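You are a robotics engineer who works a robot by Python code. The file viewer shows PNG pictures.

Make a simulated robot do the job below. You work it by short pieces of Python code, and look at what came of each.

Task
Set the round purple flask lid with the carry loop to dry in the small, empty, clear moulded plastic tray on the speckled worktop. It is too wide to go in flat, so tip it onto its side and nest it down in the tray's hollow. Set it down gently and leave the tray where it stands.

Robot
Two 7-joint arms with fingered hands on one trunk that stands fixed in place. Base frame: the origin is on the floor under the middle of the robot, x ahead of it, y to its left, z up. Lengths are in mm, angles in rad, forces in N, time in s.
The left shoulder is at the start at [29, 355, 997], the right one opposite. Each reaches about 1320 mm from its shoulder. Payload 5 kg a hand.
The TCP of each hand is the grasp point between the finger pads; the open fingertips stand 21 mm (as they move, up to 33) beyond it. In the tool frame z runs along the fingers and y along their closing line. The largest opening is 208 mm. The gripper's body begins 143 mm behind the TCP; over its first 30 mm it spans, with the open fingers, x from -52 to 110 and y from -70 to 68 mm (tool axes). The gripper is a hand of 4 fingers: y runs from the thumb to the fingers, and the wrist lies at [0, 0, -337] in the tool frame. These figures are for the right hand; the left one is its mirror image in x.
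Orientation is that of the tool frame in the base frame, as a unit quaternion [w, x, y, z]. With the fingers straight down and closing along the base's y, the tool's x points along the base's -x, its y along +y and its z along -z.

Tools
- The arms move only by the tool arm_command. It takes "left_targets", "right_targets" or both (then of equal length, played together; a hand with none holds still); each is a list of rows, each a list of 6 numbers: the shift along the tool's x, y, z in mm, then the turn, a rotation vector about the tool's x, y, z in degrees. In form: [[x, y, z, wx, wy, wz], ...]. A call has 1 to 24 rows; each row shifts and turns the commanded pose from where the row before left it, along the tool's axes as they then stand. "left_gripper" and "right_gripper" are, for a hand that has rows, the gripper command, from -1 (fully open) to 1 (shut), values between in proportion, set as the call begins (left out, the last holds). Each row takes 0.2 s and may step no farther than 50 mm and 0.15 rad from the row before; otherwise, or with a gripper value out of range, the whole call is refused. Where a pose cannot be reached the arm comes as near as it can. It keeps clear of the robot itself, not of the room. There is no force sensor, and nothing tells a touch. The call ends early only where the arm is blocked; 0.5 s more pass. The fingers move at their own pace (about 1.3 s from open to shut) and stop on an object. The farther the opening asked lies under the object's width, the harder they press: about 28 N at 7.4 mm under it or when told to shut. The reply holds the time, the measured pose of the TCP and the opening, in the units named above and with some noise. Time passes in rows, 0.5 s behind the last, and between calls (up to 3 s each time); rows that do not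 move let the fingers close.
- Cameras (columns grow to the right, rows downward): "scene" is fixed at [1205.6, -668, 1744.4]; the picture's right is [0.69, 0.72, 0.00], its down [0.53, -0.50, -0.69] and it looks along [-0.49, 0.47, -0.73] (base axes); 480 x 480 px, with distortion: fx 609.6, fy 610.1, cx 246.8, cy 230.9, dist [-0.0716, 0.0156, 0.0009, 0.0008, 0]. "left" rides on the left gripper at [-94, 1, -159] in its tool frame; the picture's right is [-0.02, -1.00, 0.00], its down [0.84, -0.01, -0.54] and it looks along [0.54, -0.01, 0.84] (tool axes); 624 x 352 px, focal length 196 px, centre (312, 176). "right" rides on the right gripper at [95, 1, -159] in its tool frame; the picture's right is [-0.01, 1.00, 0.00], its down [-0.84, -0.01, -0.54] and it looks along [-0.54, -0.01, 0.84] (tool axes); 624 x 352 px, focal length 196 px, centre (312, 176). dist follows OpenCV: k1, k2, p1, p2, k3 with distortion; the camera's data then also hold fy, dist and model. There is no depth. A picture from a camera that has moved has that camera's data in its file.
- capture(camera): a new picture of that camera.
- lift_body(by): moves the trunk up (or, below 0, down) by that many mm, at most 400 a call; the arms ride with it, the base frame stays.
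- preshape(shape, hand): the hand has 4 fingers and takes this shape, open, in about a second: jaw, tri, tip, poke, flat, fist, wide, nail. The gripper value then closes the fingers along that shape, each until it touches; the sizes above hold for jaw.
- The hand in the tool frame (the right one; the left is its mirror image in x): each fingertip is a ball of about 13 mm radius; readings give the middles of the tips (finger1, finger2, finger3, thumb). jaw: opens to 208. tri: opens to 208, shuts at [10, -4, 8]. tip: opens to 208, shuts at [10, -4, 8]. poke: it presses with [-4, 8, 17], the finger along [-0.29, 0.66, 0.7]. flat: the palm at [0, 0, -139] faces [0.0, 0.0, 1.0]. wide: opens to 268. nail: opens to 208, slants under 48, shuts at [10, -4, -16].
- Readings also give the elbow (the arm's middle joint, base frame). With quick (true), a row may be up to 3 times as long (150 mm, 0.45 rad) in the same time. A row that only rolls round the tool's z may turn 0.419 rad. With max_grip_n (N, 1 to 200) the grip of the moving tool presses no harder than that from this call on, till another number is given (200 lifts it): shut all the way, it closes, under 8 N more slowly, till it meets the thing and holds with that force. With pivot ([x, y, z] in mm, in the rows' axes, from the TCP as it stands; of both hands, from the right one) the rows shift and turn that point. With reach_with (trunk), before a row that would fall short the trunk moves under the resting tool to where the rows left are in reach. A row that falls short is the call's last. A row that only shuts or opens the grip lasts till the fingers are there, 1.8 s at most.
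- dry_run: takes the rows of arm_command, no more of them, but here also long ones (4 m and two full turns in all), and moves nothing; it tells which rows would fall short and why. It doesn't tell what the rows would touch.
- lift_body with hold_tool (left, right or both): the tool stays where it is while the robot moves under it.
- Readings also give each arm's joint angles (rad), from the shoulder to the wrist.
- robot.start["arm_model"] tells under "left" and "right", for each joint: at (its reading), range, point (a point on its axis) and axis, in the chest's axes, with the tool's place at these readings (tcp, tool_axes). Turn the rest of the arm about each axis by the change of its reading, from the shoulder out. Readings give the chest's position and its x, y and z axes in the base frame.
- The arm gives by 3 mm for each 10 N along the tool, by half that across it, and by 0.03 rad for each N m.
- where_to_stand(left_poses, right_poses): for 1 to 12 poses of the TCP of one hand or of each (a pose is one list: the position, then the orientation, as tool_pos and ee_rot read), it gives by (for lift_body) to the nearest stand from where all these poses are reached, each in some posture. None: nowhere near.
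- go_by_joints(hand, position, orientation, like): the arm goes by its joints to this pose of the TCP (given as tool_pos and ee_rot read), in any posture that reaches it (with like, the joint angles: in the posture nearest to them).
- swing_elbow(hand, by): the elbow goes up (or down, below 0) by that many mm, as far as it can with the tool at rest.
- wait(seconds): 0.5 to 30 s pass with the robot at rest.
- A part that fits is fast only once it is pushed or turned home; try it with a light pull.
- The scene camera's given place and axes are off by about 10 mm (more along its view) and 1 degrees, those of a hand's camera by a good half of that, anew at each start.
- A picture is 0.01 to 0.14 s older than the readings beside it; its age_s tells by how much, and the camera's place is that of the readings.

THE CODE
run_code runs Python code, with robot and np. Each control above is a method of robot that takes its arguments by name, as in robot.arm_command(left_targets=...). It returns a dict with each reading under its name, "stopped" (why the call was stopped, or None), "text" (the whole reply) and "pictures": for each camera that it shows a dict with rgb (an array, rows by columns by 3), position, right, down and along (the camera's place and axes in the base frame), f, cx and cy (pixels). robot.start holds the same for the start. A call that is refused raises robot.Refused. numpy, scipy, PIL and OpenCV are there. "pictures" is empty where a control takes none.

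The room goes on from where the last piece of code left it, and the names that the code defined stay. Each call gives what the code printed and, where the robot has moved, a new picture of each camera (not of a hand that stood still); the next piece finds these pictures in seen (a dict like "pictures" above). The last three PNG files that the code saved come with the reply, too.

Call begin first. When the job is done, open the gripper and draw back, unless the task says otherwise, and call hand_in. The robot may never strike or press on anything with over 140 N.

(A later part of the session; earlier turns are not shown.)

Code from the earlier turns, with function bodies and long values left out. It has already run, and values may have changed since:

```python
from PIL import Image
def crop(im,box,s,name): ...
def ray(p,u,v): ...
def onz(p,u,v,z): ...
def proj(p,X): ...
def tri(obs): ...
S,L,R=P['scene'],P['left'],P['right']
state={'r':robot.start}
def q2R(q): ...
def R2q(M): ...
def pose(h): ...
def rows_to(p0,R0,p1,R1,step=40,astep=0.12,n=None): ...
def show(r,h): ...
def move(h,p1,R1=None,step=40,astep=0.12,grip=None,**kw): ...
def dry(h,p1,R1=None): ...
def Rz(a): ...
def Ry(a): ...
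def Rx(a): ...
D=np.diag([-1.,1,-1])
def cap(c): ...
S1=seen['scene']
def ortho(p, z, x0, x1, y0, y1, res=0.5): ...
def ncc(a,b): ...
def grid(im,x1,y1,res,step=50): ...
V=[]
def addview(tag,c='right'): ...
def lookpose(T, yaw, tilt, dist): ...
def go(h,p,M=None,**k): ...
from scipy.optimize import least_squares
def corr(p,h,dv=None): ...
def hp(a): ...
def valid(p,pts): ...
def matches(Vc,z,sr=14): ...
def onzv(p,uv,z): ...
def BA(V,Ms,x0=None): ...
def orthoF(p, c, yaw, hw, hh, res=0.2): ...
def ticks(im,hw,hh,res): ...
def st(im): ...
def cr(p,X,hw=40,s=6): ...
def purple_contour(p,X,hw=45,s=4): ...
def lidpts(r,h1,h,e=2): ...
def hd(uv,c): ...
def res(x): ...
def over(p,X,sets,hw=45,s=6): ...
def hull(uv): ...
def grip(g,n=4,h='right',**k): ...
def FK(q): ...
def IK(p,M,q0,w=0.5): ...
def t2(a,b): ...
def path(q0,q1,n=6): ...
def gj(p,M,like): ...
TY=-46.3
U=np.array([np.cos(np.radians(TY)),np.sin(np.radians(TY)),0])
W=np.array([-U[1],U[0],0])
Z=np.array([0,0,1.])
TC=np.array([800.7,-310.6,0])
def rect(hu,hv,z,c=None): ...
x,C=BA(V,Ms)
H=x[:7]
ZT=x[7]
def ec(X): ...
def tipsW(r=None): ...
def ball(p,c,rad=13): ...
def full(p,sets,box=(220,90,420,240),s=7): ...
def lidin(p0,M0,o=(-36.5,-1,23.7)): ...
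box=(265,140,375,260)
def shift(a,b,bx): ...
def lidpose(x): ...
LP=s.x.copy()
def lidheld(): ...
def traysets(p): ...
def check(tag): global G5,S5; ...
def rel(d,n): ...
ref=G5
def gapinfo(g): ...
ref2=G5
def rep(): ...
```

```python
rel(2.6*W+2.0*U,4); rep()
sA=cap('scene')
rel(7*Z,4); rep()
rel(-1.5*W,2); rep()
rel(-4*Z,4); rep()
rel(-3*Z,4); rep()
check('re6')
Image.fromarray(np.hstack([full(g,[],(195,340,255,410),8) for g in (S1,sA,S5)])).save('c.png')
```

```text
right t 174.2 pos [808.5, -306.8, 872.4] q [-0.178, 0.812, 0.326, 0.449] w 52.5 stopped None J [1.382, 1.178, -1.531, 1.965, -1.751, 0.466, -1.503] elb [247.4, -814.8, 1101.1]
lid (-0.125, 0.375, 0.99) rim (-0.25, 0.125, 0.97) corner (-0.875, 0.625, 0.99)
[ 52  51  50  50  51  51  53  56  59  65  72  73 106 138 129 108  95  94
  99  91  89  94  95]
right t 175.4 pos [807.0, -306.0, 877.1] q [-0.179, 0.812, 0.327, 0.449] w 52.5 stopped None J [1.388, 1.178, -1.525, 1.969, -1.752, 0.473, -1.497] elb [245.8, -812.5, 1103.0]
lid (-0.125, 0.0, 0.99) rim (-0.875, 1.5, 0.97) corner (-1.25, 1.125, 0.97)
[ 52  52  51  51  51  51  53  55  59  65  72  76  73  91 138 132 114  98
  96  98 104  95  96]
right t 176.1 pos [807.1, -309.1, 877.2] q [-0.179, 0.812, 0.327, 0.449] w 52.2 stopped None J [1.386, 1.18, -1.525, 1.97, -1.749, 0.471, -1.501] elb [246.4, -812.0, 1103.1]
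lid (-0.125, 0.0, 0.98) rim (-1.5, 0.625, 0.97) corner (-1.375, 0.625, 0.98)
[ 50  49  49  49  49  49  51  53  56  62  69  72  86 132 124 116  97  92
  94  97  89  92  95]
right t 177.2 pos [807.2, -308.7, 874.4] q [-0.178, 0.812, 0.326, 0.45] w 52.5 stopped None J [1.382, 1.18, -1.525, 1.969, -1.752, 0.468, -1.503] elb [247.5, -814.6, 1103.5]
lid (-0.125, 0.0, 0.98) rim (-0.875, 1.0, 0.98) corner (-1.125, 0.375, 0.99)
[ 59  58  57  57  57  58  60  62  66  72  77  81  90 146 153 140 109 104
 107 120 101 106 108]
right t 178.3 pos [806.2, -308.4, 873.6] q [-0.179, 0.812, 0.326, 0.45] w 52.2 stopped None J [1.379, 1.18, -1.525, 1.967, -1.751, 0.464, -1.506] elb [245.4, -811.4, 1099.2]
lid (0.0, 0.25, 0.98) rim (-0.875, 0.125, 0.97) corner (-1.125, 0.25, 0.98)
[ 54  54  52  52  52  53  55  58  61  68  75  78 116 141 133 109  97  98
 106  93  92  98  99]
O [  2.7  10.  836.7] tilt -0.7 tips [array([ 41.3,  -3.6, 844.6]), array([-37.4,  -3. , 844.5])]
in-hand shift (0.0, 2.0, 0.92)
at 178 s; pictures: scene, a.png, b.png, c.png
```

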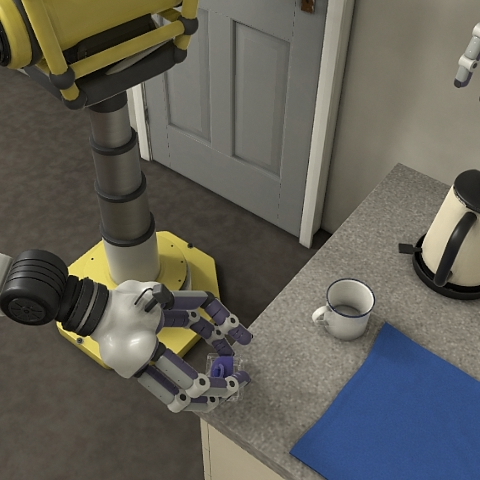

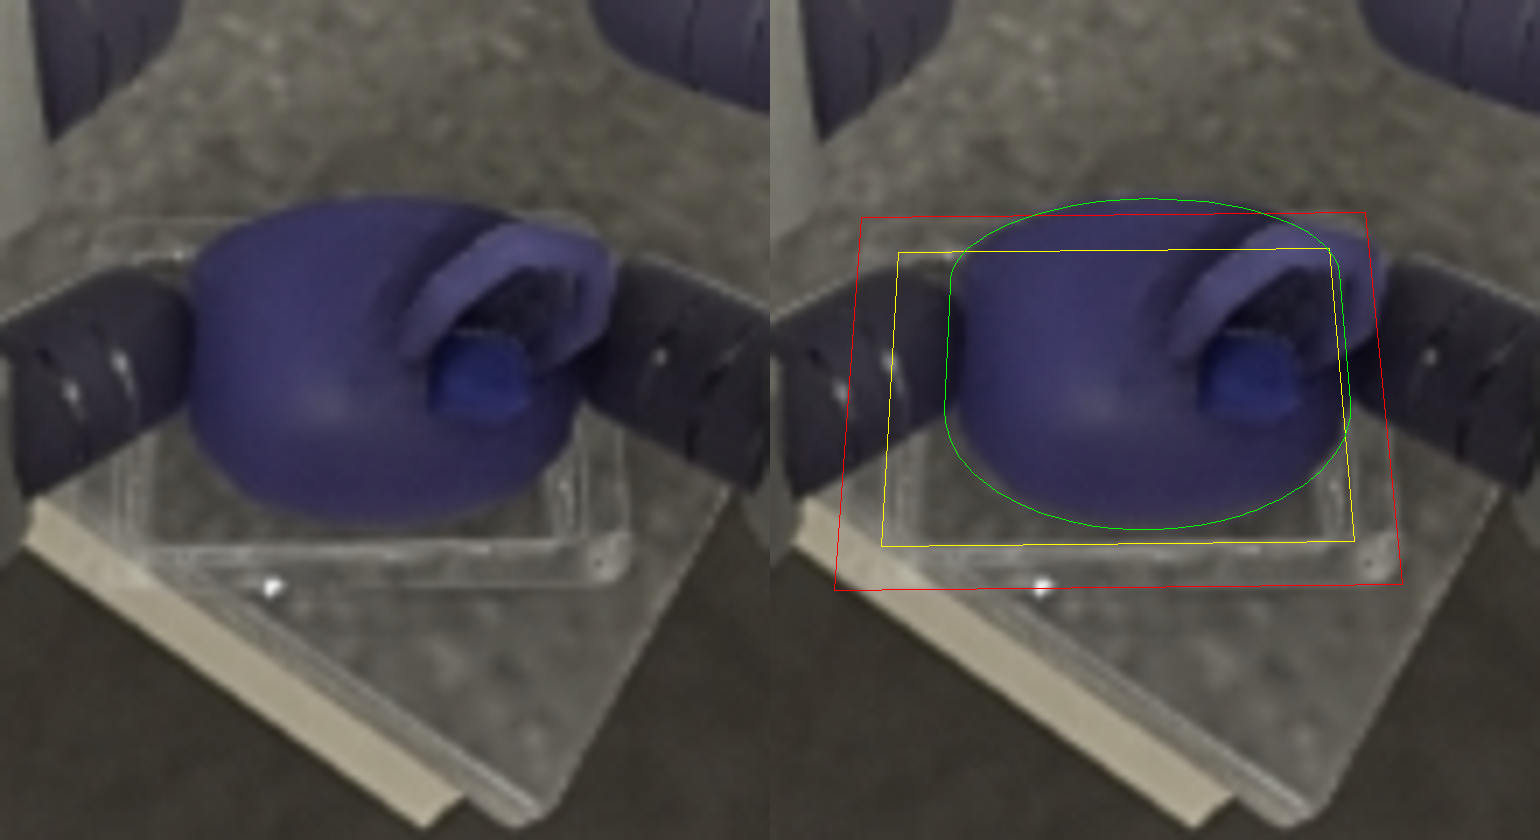

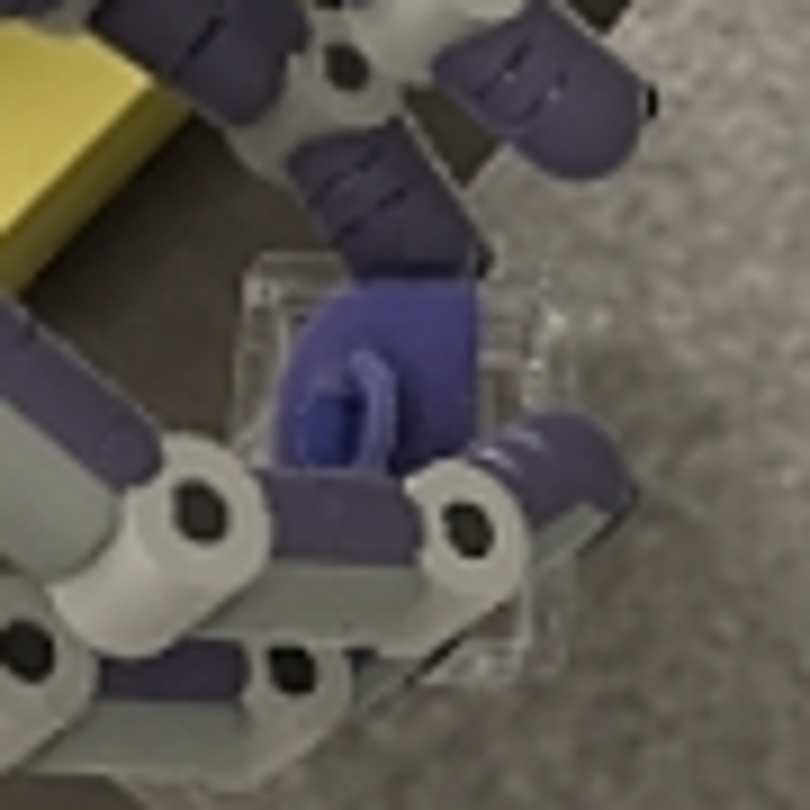

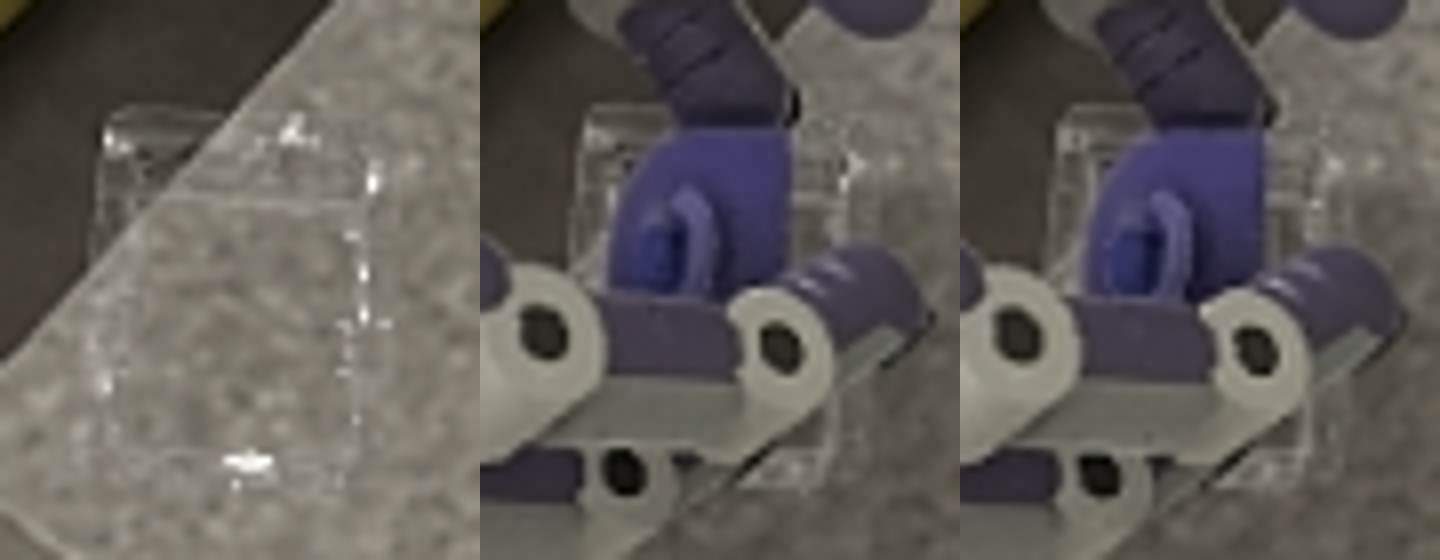

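```python
p0,M0=pose('right'); v=M0.T@(0.5*W+0.15*Z)
seq=[cap('right')]
r=robot.arm_command(right_targets=[[*map(float,v),0,0,0]]*3+[[0]*6],right_gripper=1-2*95/208); state['r']=r; show(r,'right'); print(r['right_fingertips'])
seq.append(cap('right'))
state['r']=robot.wait(seconds=3); seq.append(cap('right'))
Image.fromarray(np.hstack([full(g,[],box,5) for g in seq])).save('a.png')
crop(cap('scene')['rgb'],(180,325,270,415),9,'b.png')
```

```text
right t 180.5 pos [807.4, -307.7, 872.4] q [-0.179, 0.812, 0.327, 0.449] w 94.8 stopped None J [1.377, 1.178, -1.525, 1.967, -1.754, 0.466, -1.503] elb [243.6, -812.7, 1102.7]
[[28.8, 60.2, 7.4], [-29.3, 59.6, 8.7], [-29.0, -59.2, 7.4], [28.8, -60.3, 8.3]]
at 184 s; pictures: scene, right, a.png, b.png
```

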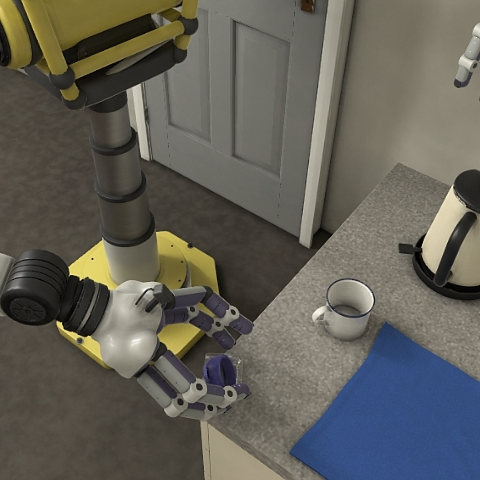

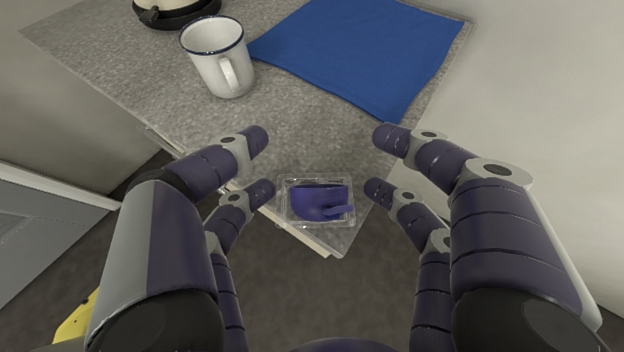

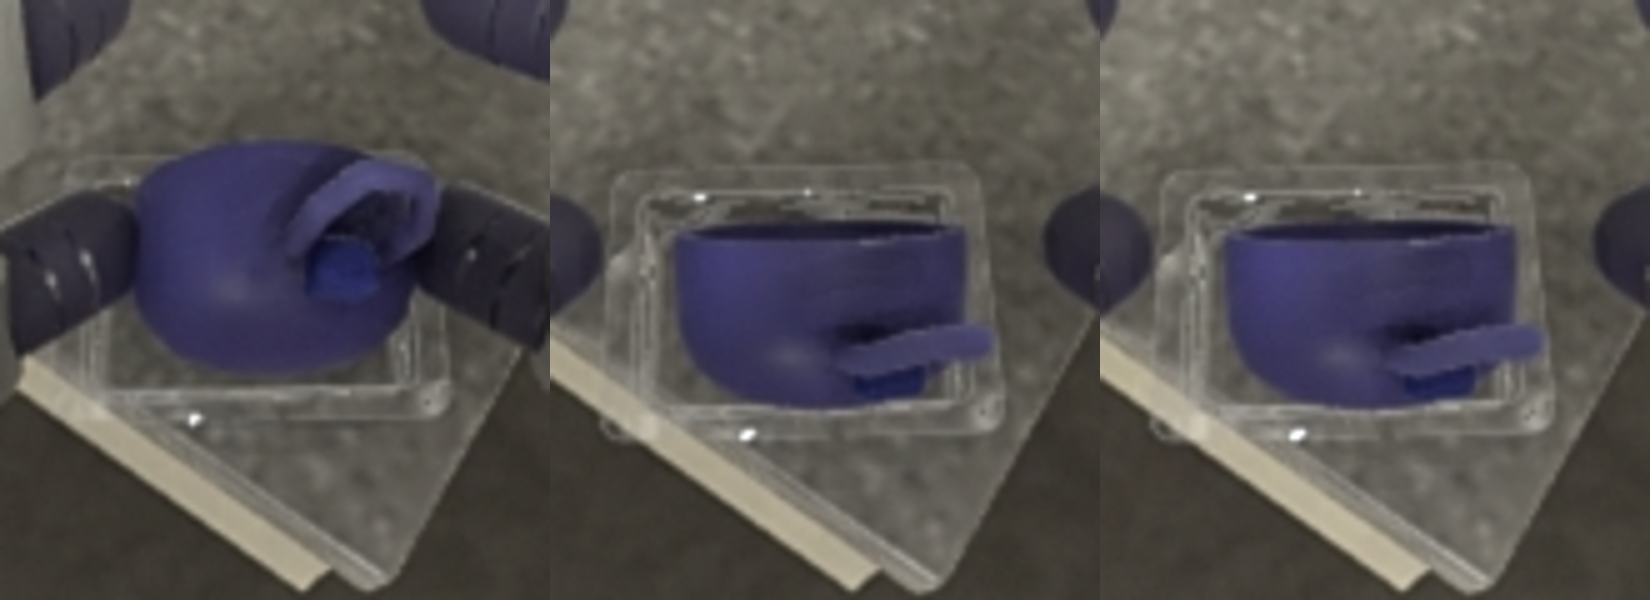

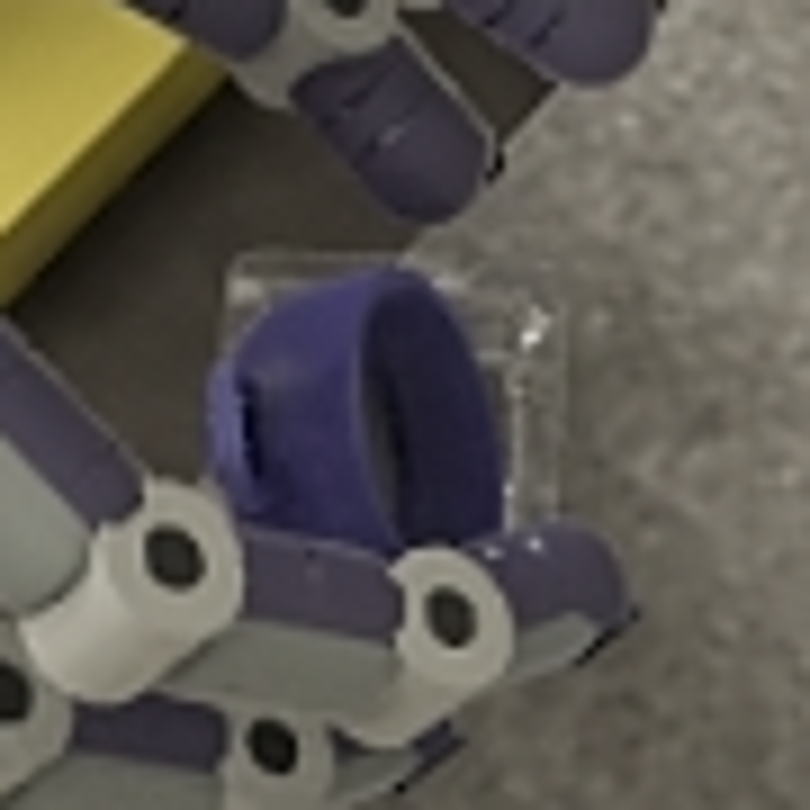

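```python
grip(1-2*140/208,4)
F=[addview('g0')]
p0,M0=pose('right')
go('right',p0+70*Z,M0,step=12); robot.wait(seconds=0.5); F.append(addview('g1'))
go('right',p0+90*Z-50*W,Rz(223.7)@D@Ry(75),step=20,astep=0.06); robot.wait(seconds=0.5); F.append(addview('g2'))
VV=V[:14]+F; CC=C[:14]+[corr(p,H) for p in F]
Ms2=matches(CC,ZT,6); x2,CC=BA(VV,Ms2); CF=CC[14:]
cf=[purple_contour(p,TC+828*Z,42)[::3] for p in CF]
s=least_squares(lambda x:np.concatenate([hd(proj(p,lidpose(x)),c) for p,c in zip(CF,cf)]),LP,loss='cauchy',f_scale=0.4)
Lw=lidpose(s.x); print(s.x[:3],np.degrees(s.x[3:]))
print('u',((Lw-TC)@U).min(),((Lw-TC)@U).max(),'v',((Lw-TC)@W).min(),((Lw-TC)@W).max(),'z',Lw[:,2].min(),Lw[:,2].max())
Image.fromarray(np.hstack([over(p,TC+825*Z,[(hull(proj(p,Lw)),(0,255,0))],48,6) for p in CF])).save('a.png')
Image.fromarray(np.hstack([ticks(st(orthoF(p,TC+(ZT+21)*Z,TY,55,45,0.2)),55,45,0.2) for p in CF])).save('b.png')
```

```text
-0.34615384615384626 w 137.0 [[28.7, 82.9, 8.3], [-28.7, 81.6, 9.5], [-28.8, -82.1, 9.1], [28.6, -83.3, 9.0]] None
right t 186.8 pos [807.9, -308.5, 940.7] q [-0.179, 0.813, 0.327, 0.448] w 137.0 stopped None J [1.44, 1.185, -1.466, 1.984, -1.681, 0.567, -1.508] elb [244.2, -815.9, 1121.8]
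right t 188.9 pos [772.0, -341.5, 964.1] q [-0.224, 0.736, 0.296, 0.566] w 137.1 stopped None J [1.274, 1.356, -1.447, 2.075, -1.466, 0.148, -1.826] elb [158.7, -843.3, 1110.6]
h rot deg [-0.29  0.    0.01] t [-7.78 -1.18 -3.01] f 0.0002579081262789339 z 798.5945343661746 rms 0.19179715816510334 771 sd [0.04 0.04 0.05] [0.27 0.25 0.56 0.   0.33]
[  2.2    5.03 841.36] [22.68  2.57]
u -28.76985456090371 34.040558516597876 v -33.513801159476515 17.048912794892843 z 803.9554103792909 869.9580355977698
at 189 s; pictures: scene, right, a.png, b.png
```

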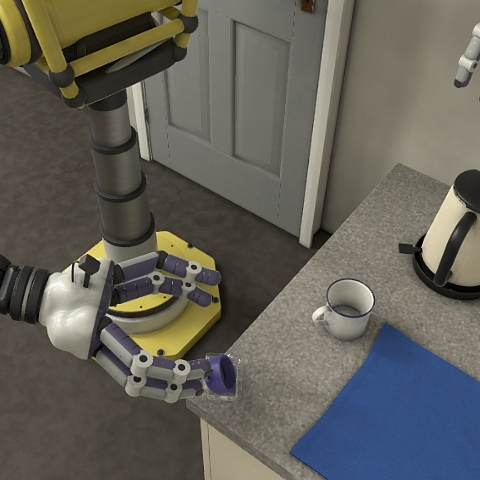

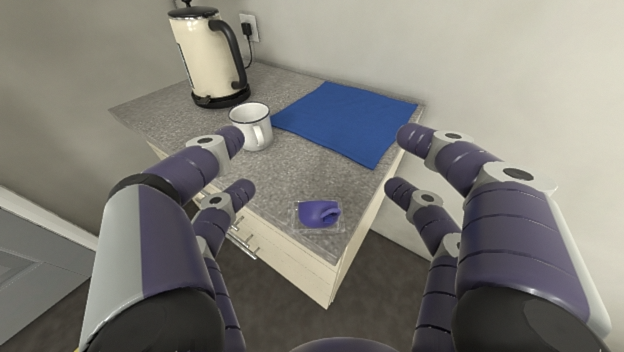

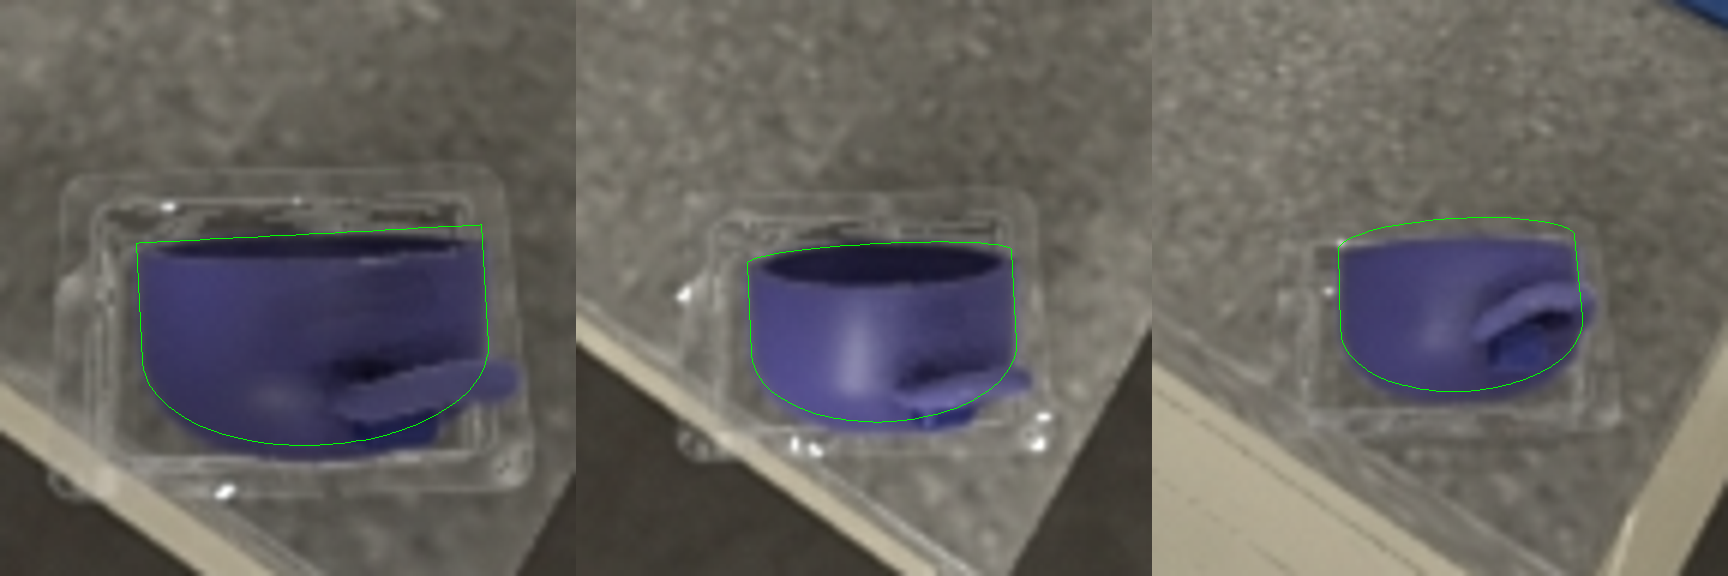

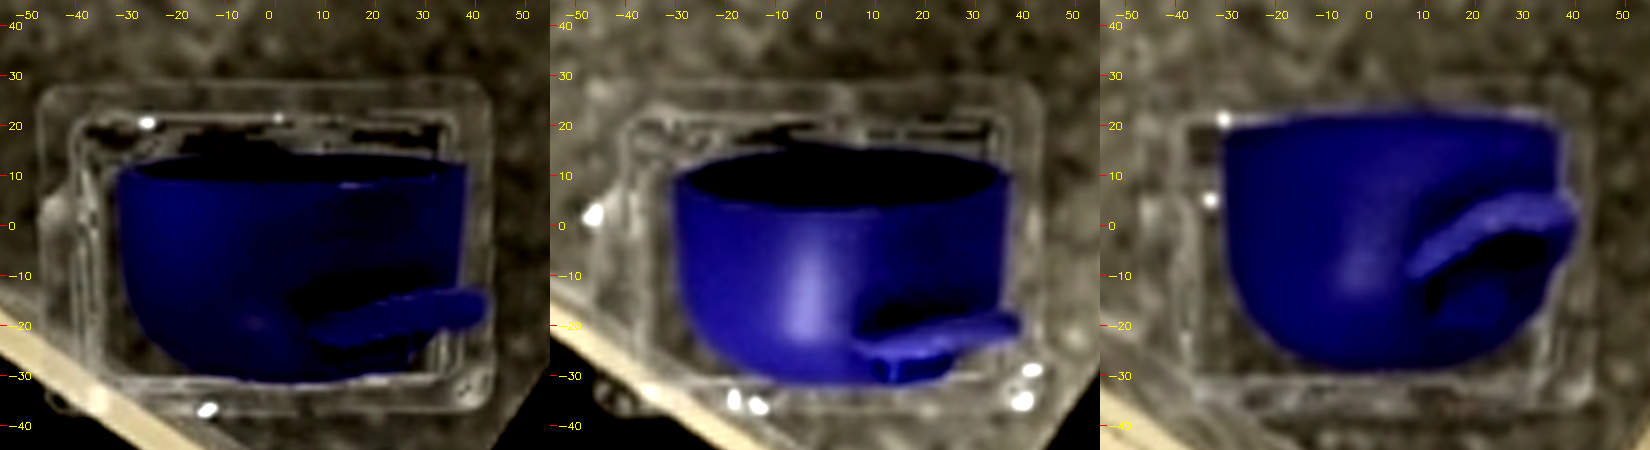

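```python
f=lambda x:np.concatenate([hd(proj(p,lidpose(x)),c) for p,c in zip(CF,cf)])
s=least_squares(f,[2.2,1.5,841,0.48,0.01],loss='cauchy',f_scale=0.5,x_scale=[1,1,1,.03,.03],diff_step=None)
Lw=lidpose(s.x); print(s.x[:3],np.degrees(s.x[3:]),'zmin',Lw[:,2].min(),np.median(np.abs(s.fun)))
Image.fromarray(np.hstack([over(p,TC+825*Z,[(hull(proj(p,Lw)),(0,255,0))],48,6) for p in CF])).save('a.png')
grip(-1,4)
p0,M0=pose('right')
go('right',p0+110*Z-60*W,M0,step=20)
sA=cap('scene'); state['r']=robot.wait(seconds=10); sB=cap('scene')
Image.fromarray(np.hstack([full(g,[],(190,335,260,410),8) for g in (S1,sA,sB)])).save('b.png')
Image.fromarray(np.hstack([S['rgb'],sB['rgb']])).save('c.png')
print('lid drift',shift(sA,sB,(205,355,240,395)),'mug',shift(S,sB,(312,285,378,340)),'kettle',shift(S,sB,(400,220,470,300)))
```

```text
[  2.76   2.65 840.22] [26.4   0.54] zmin 802.1717658091235 0.18654754419874564
-1 w 206.5 [[29.5, 116.0, 8.1], [-28.9, 116.0, 8.4], [-28.3, -116.2, 8.1], [29.2, -116.4, 7.9]] None
right t 193.0 pos [727.5, -382.0, 1071.9] q [-0.224, 0.737, 0.297, 0.564] w 206.5 stopped None J [1.328, 1.496, -1.288, 2.149, -1.229, 0.326, -1.925] elb [96.5, -860.2, 1140.1]
lid drift (0.0, 0.0, 1.0) mug (0.0, 0.0, 0.99) kettle (0.0, 0.0, 1.0)
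at 203 s; pictures: scene, right, a.png, b.png, c.png
```

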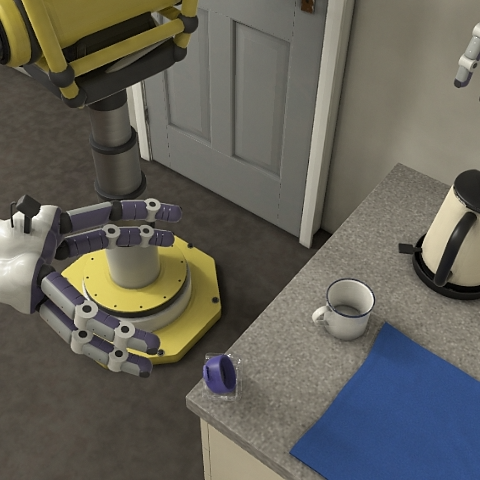

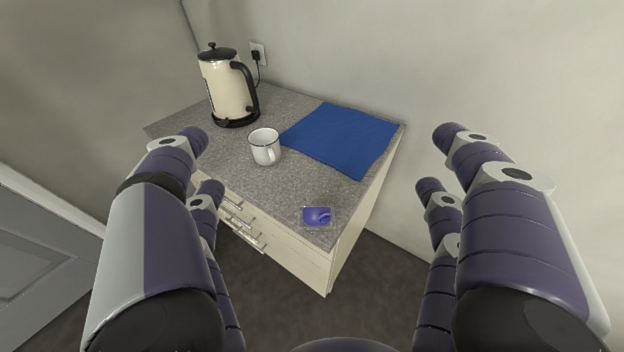

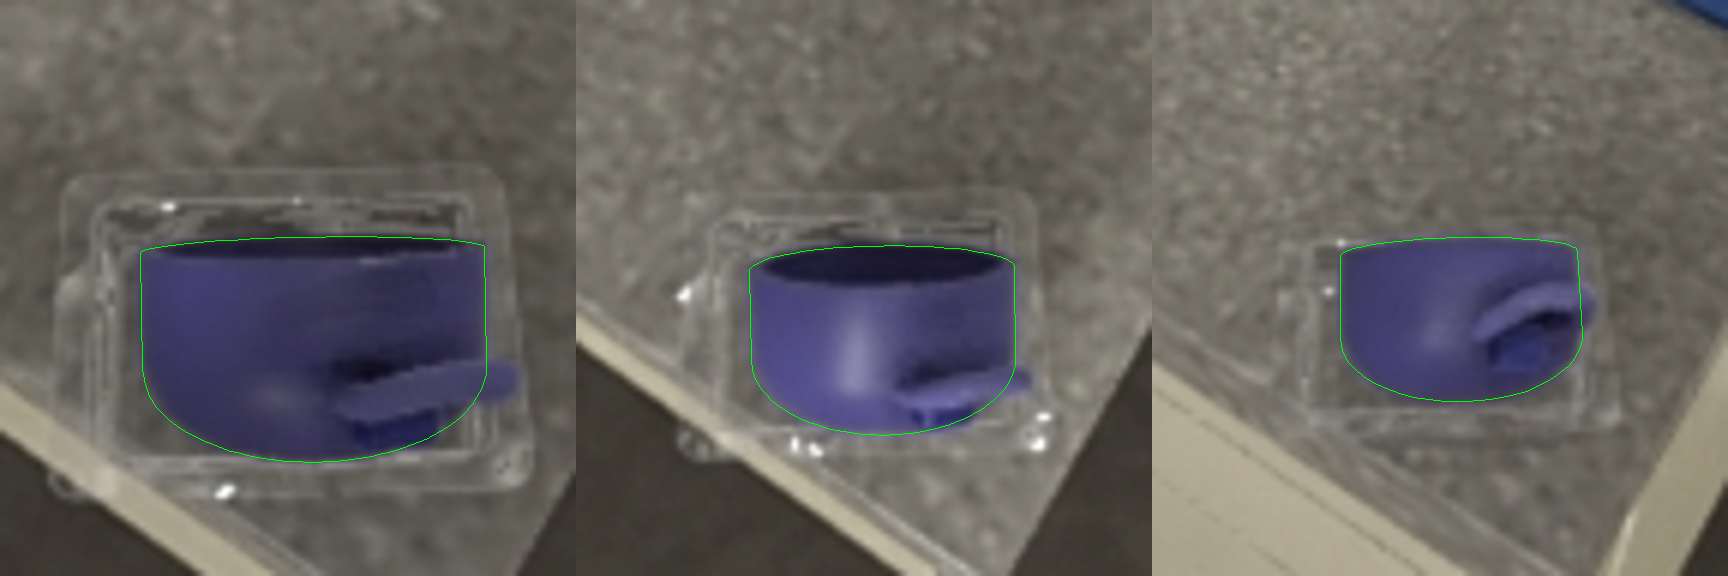

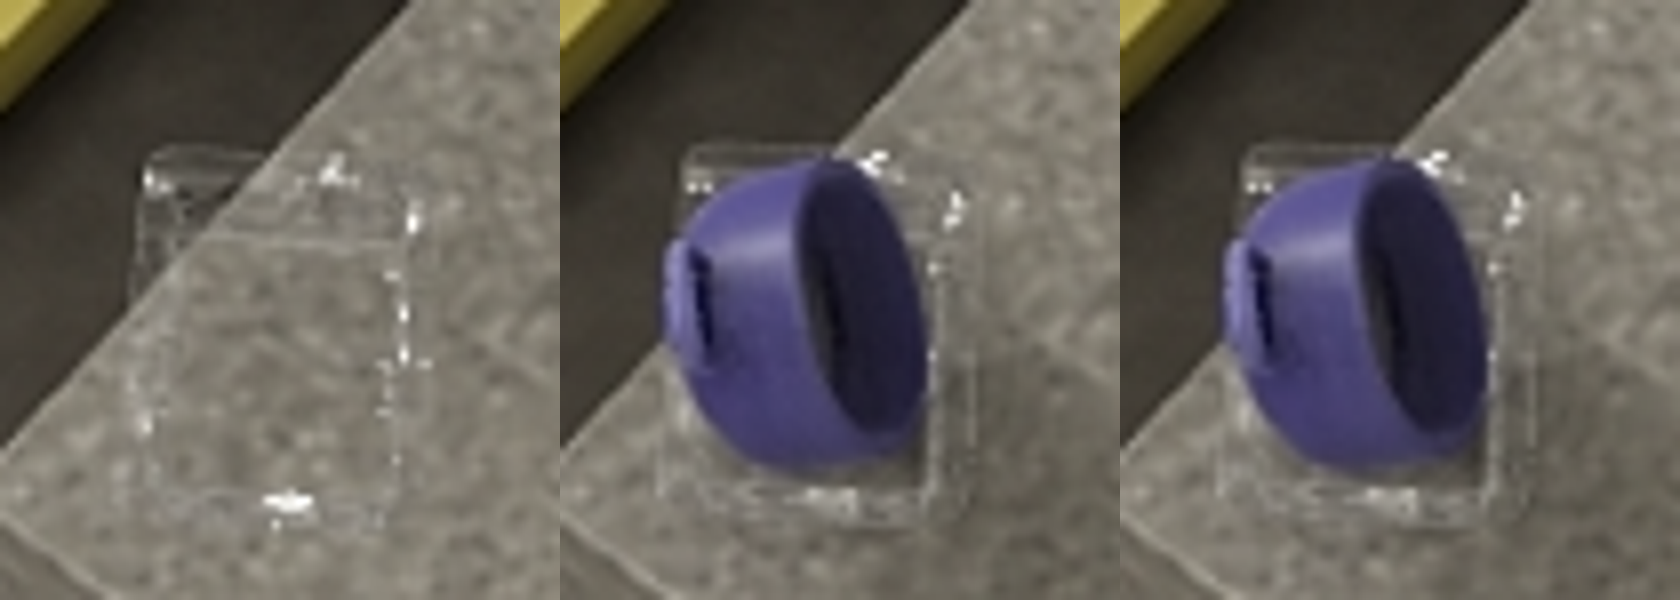

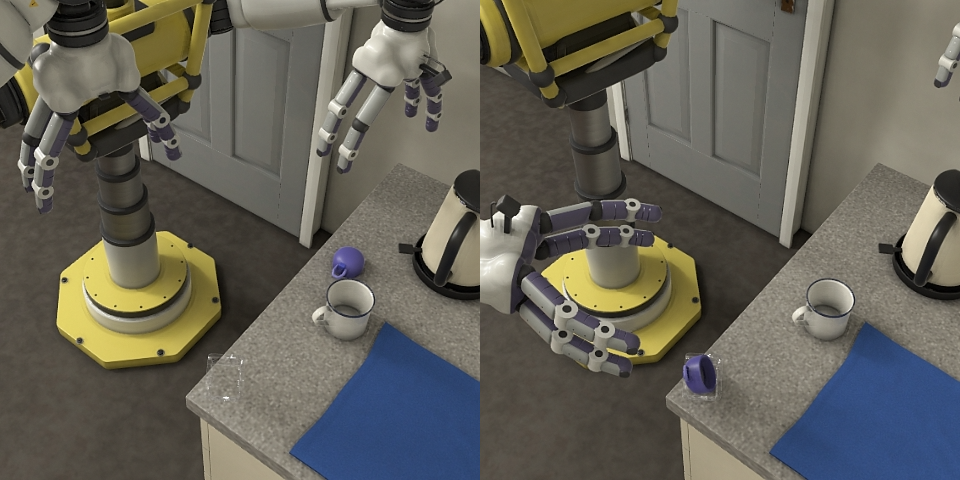

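Request:
hand_in()

```text
Handed in.
```

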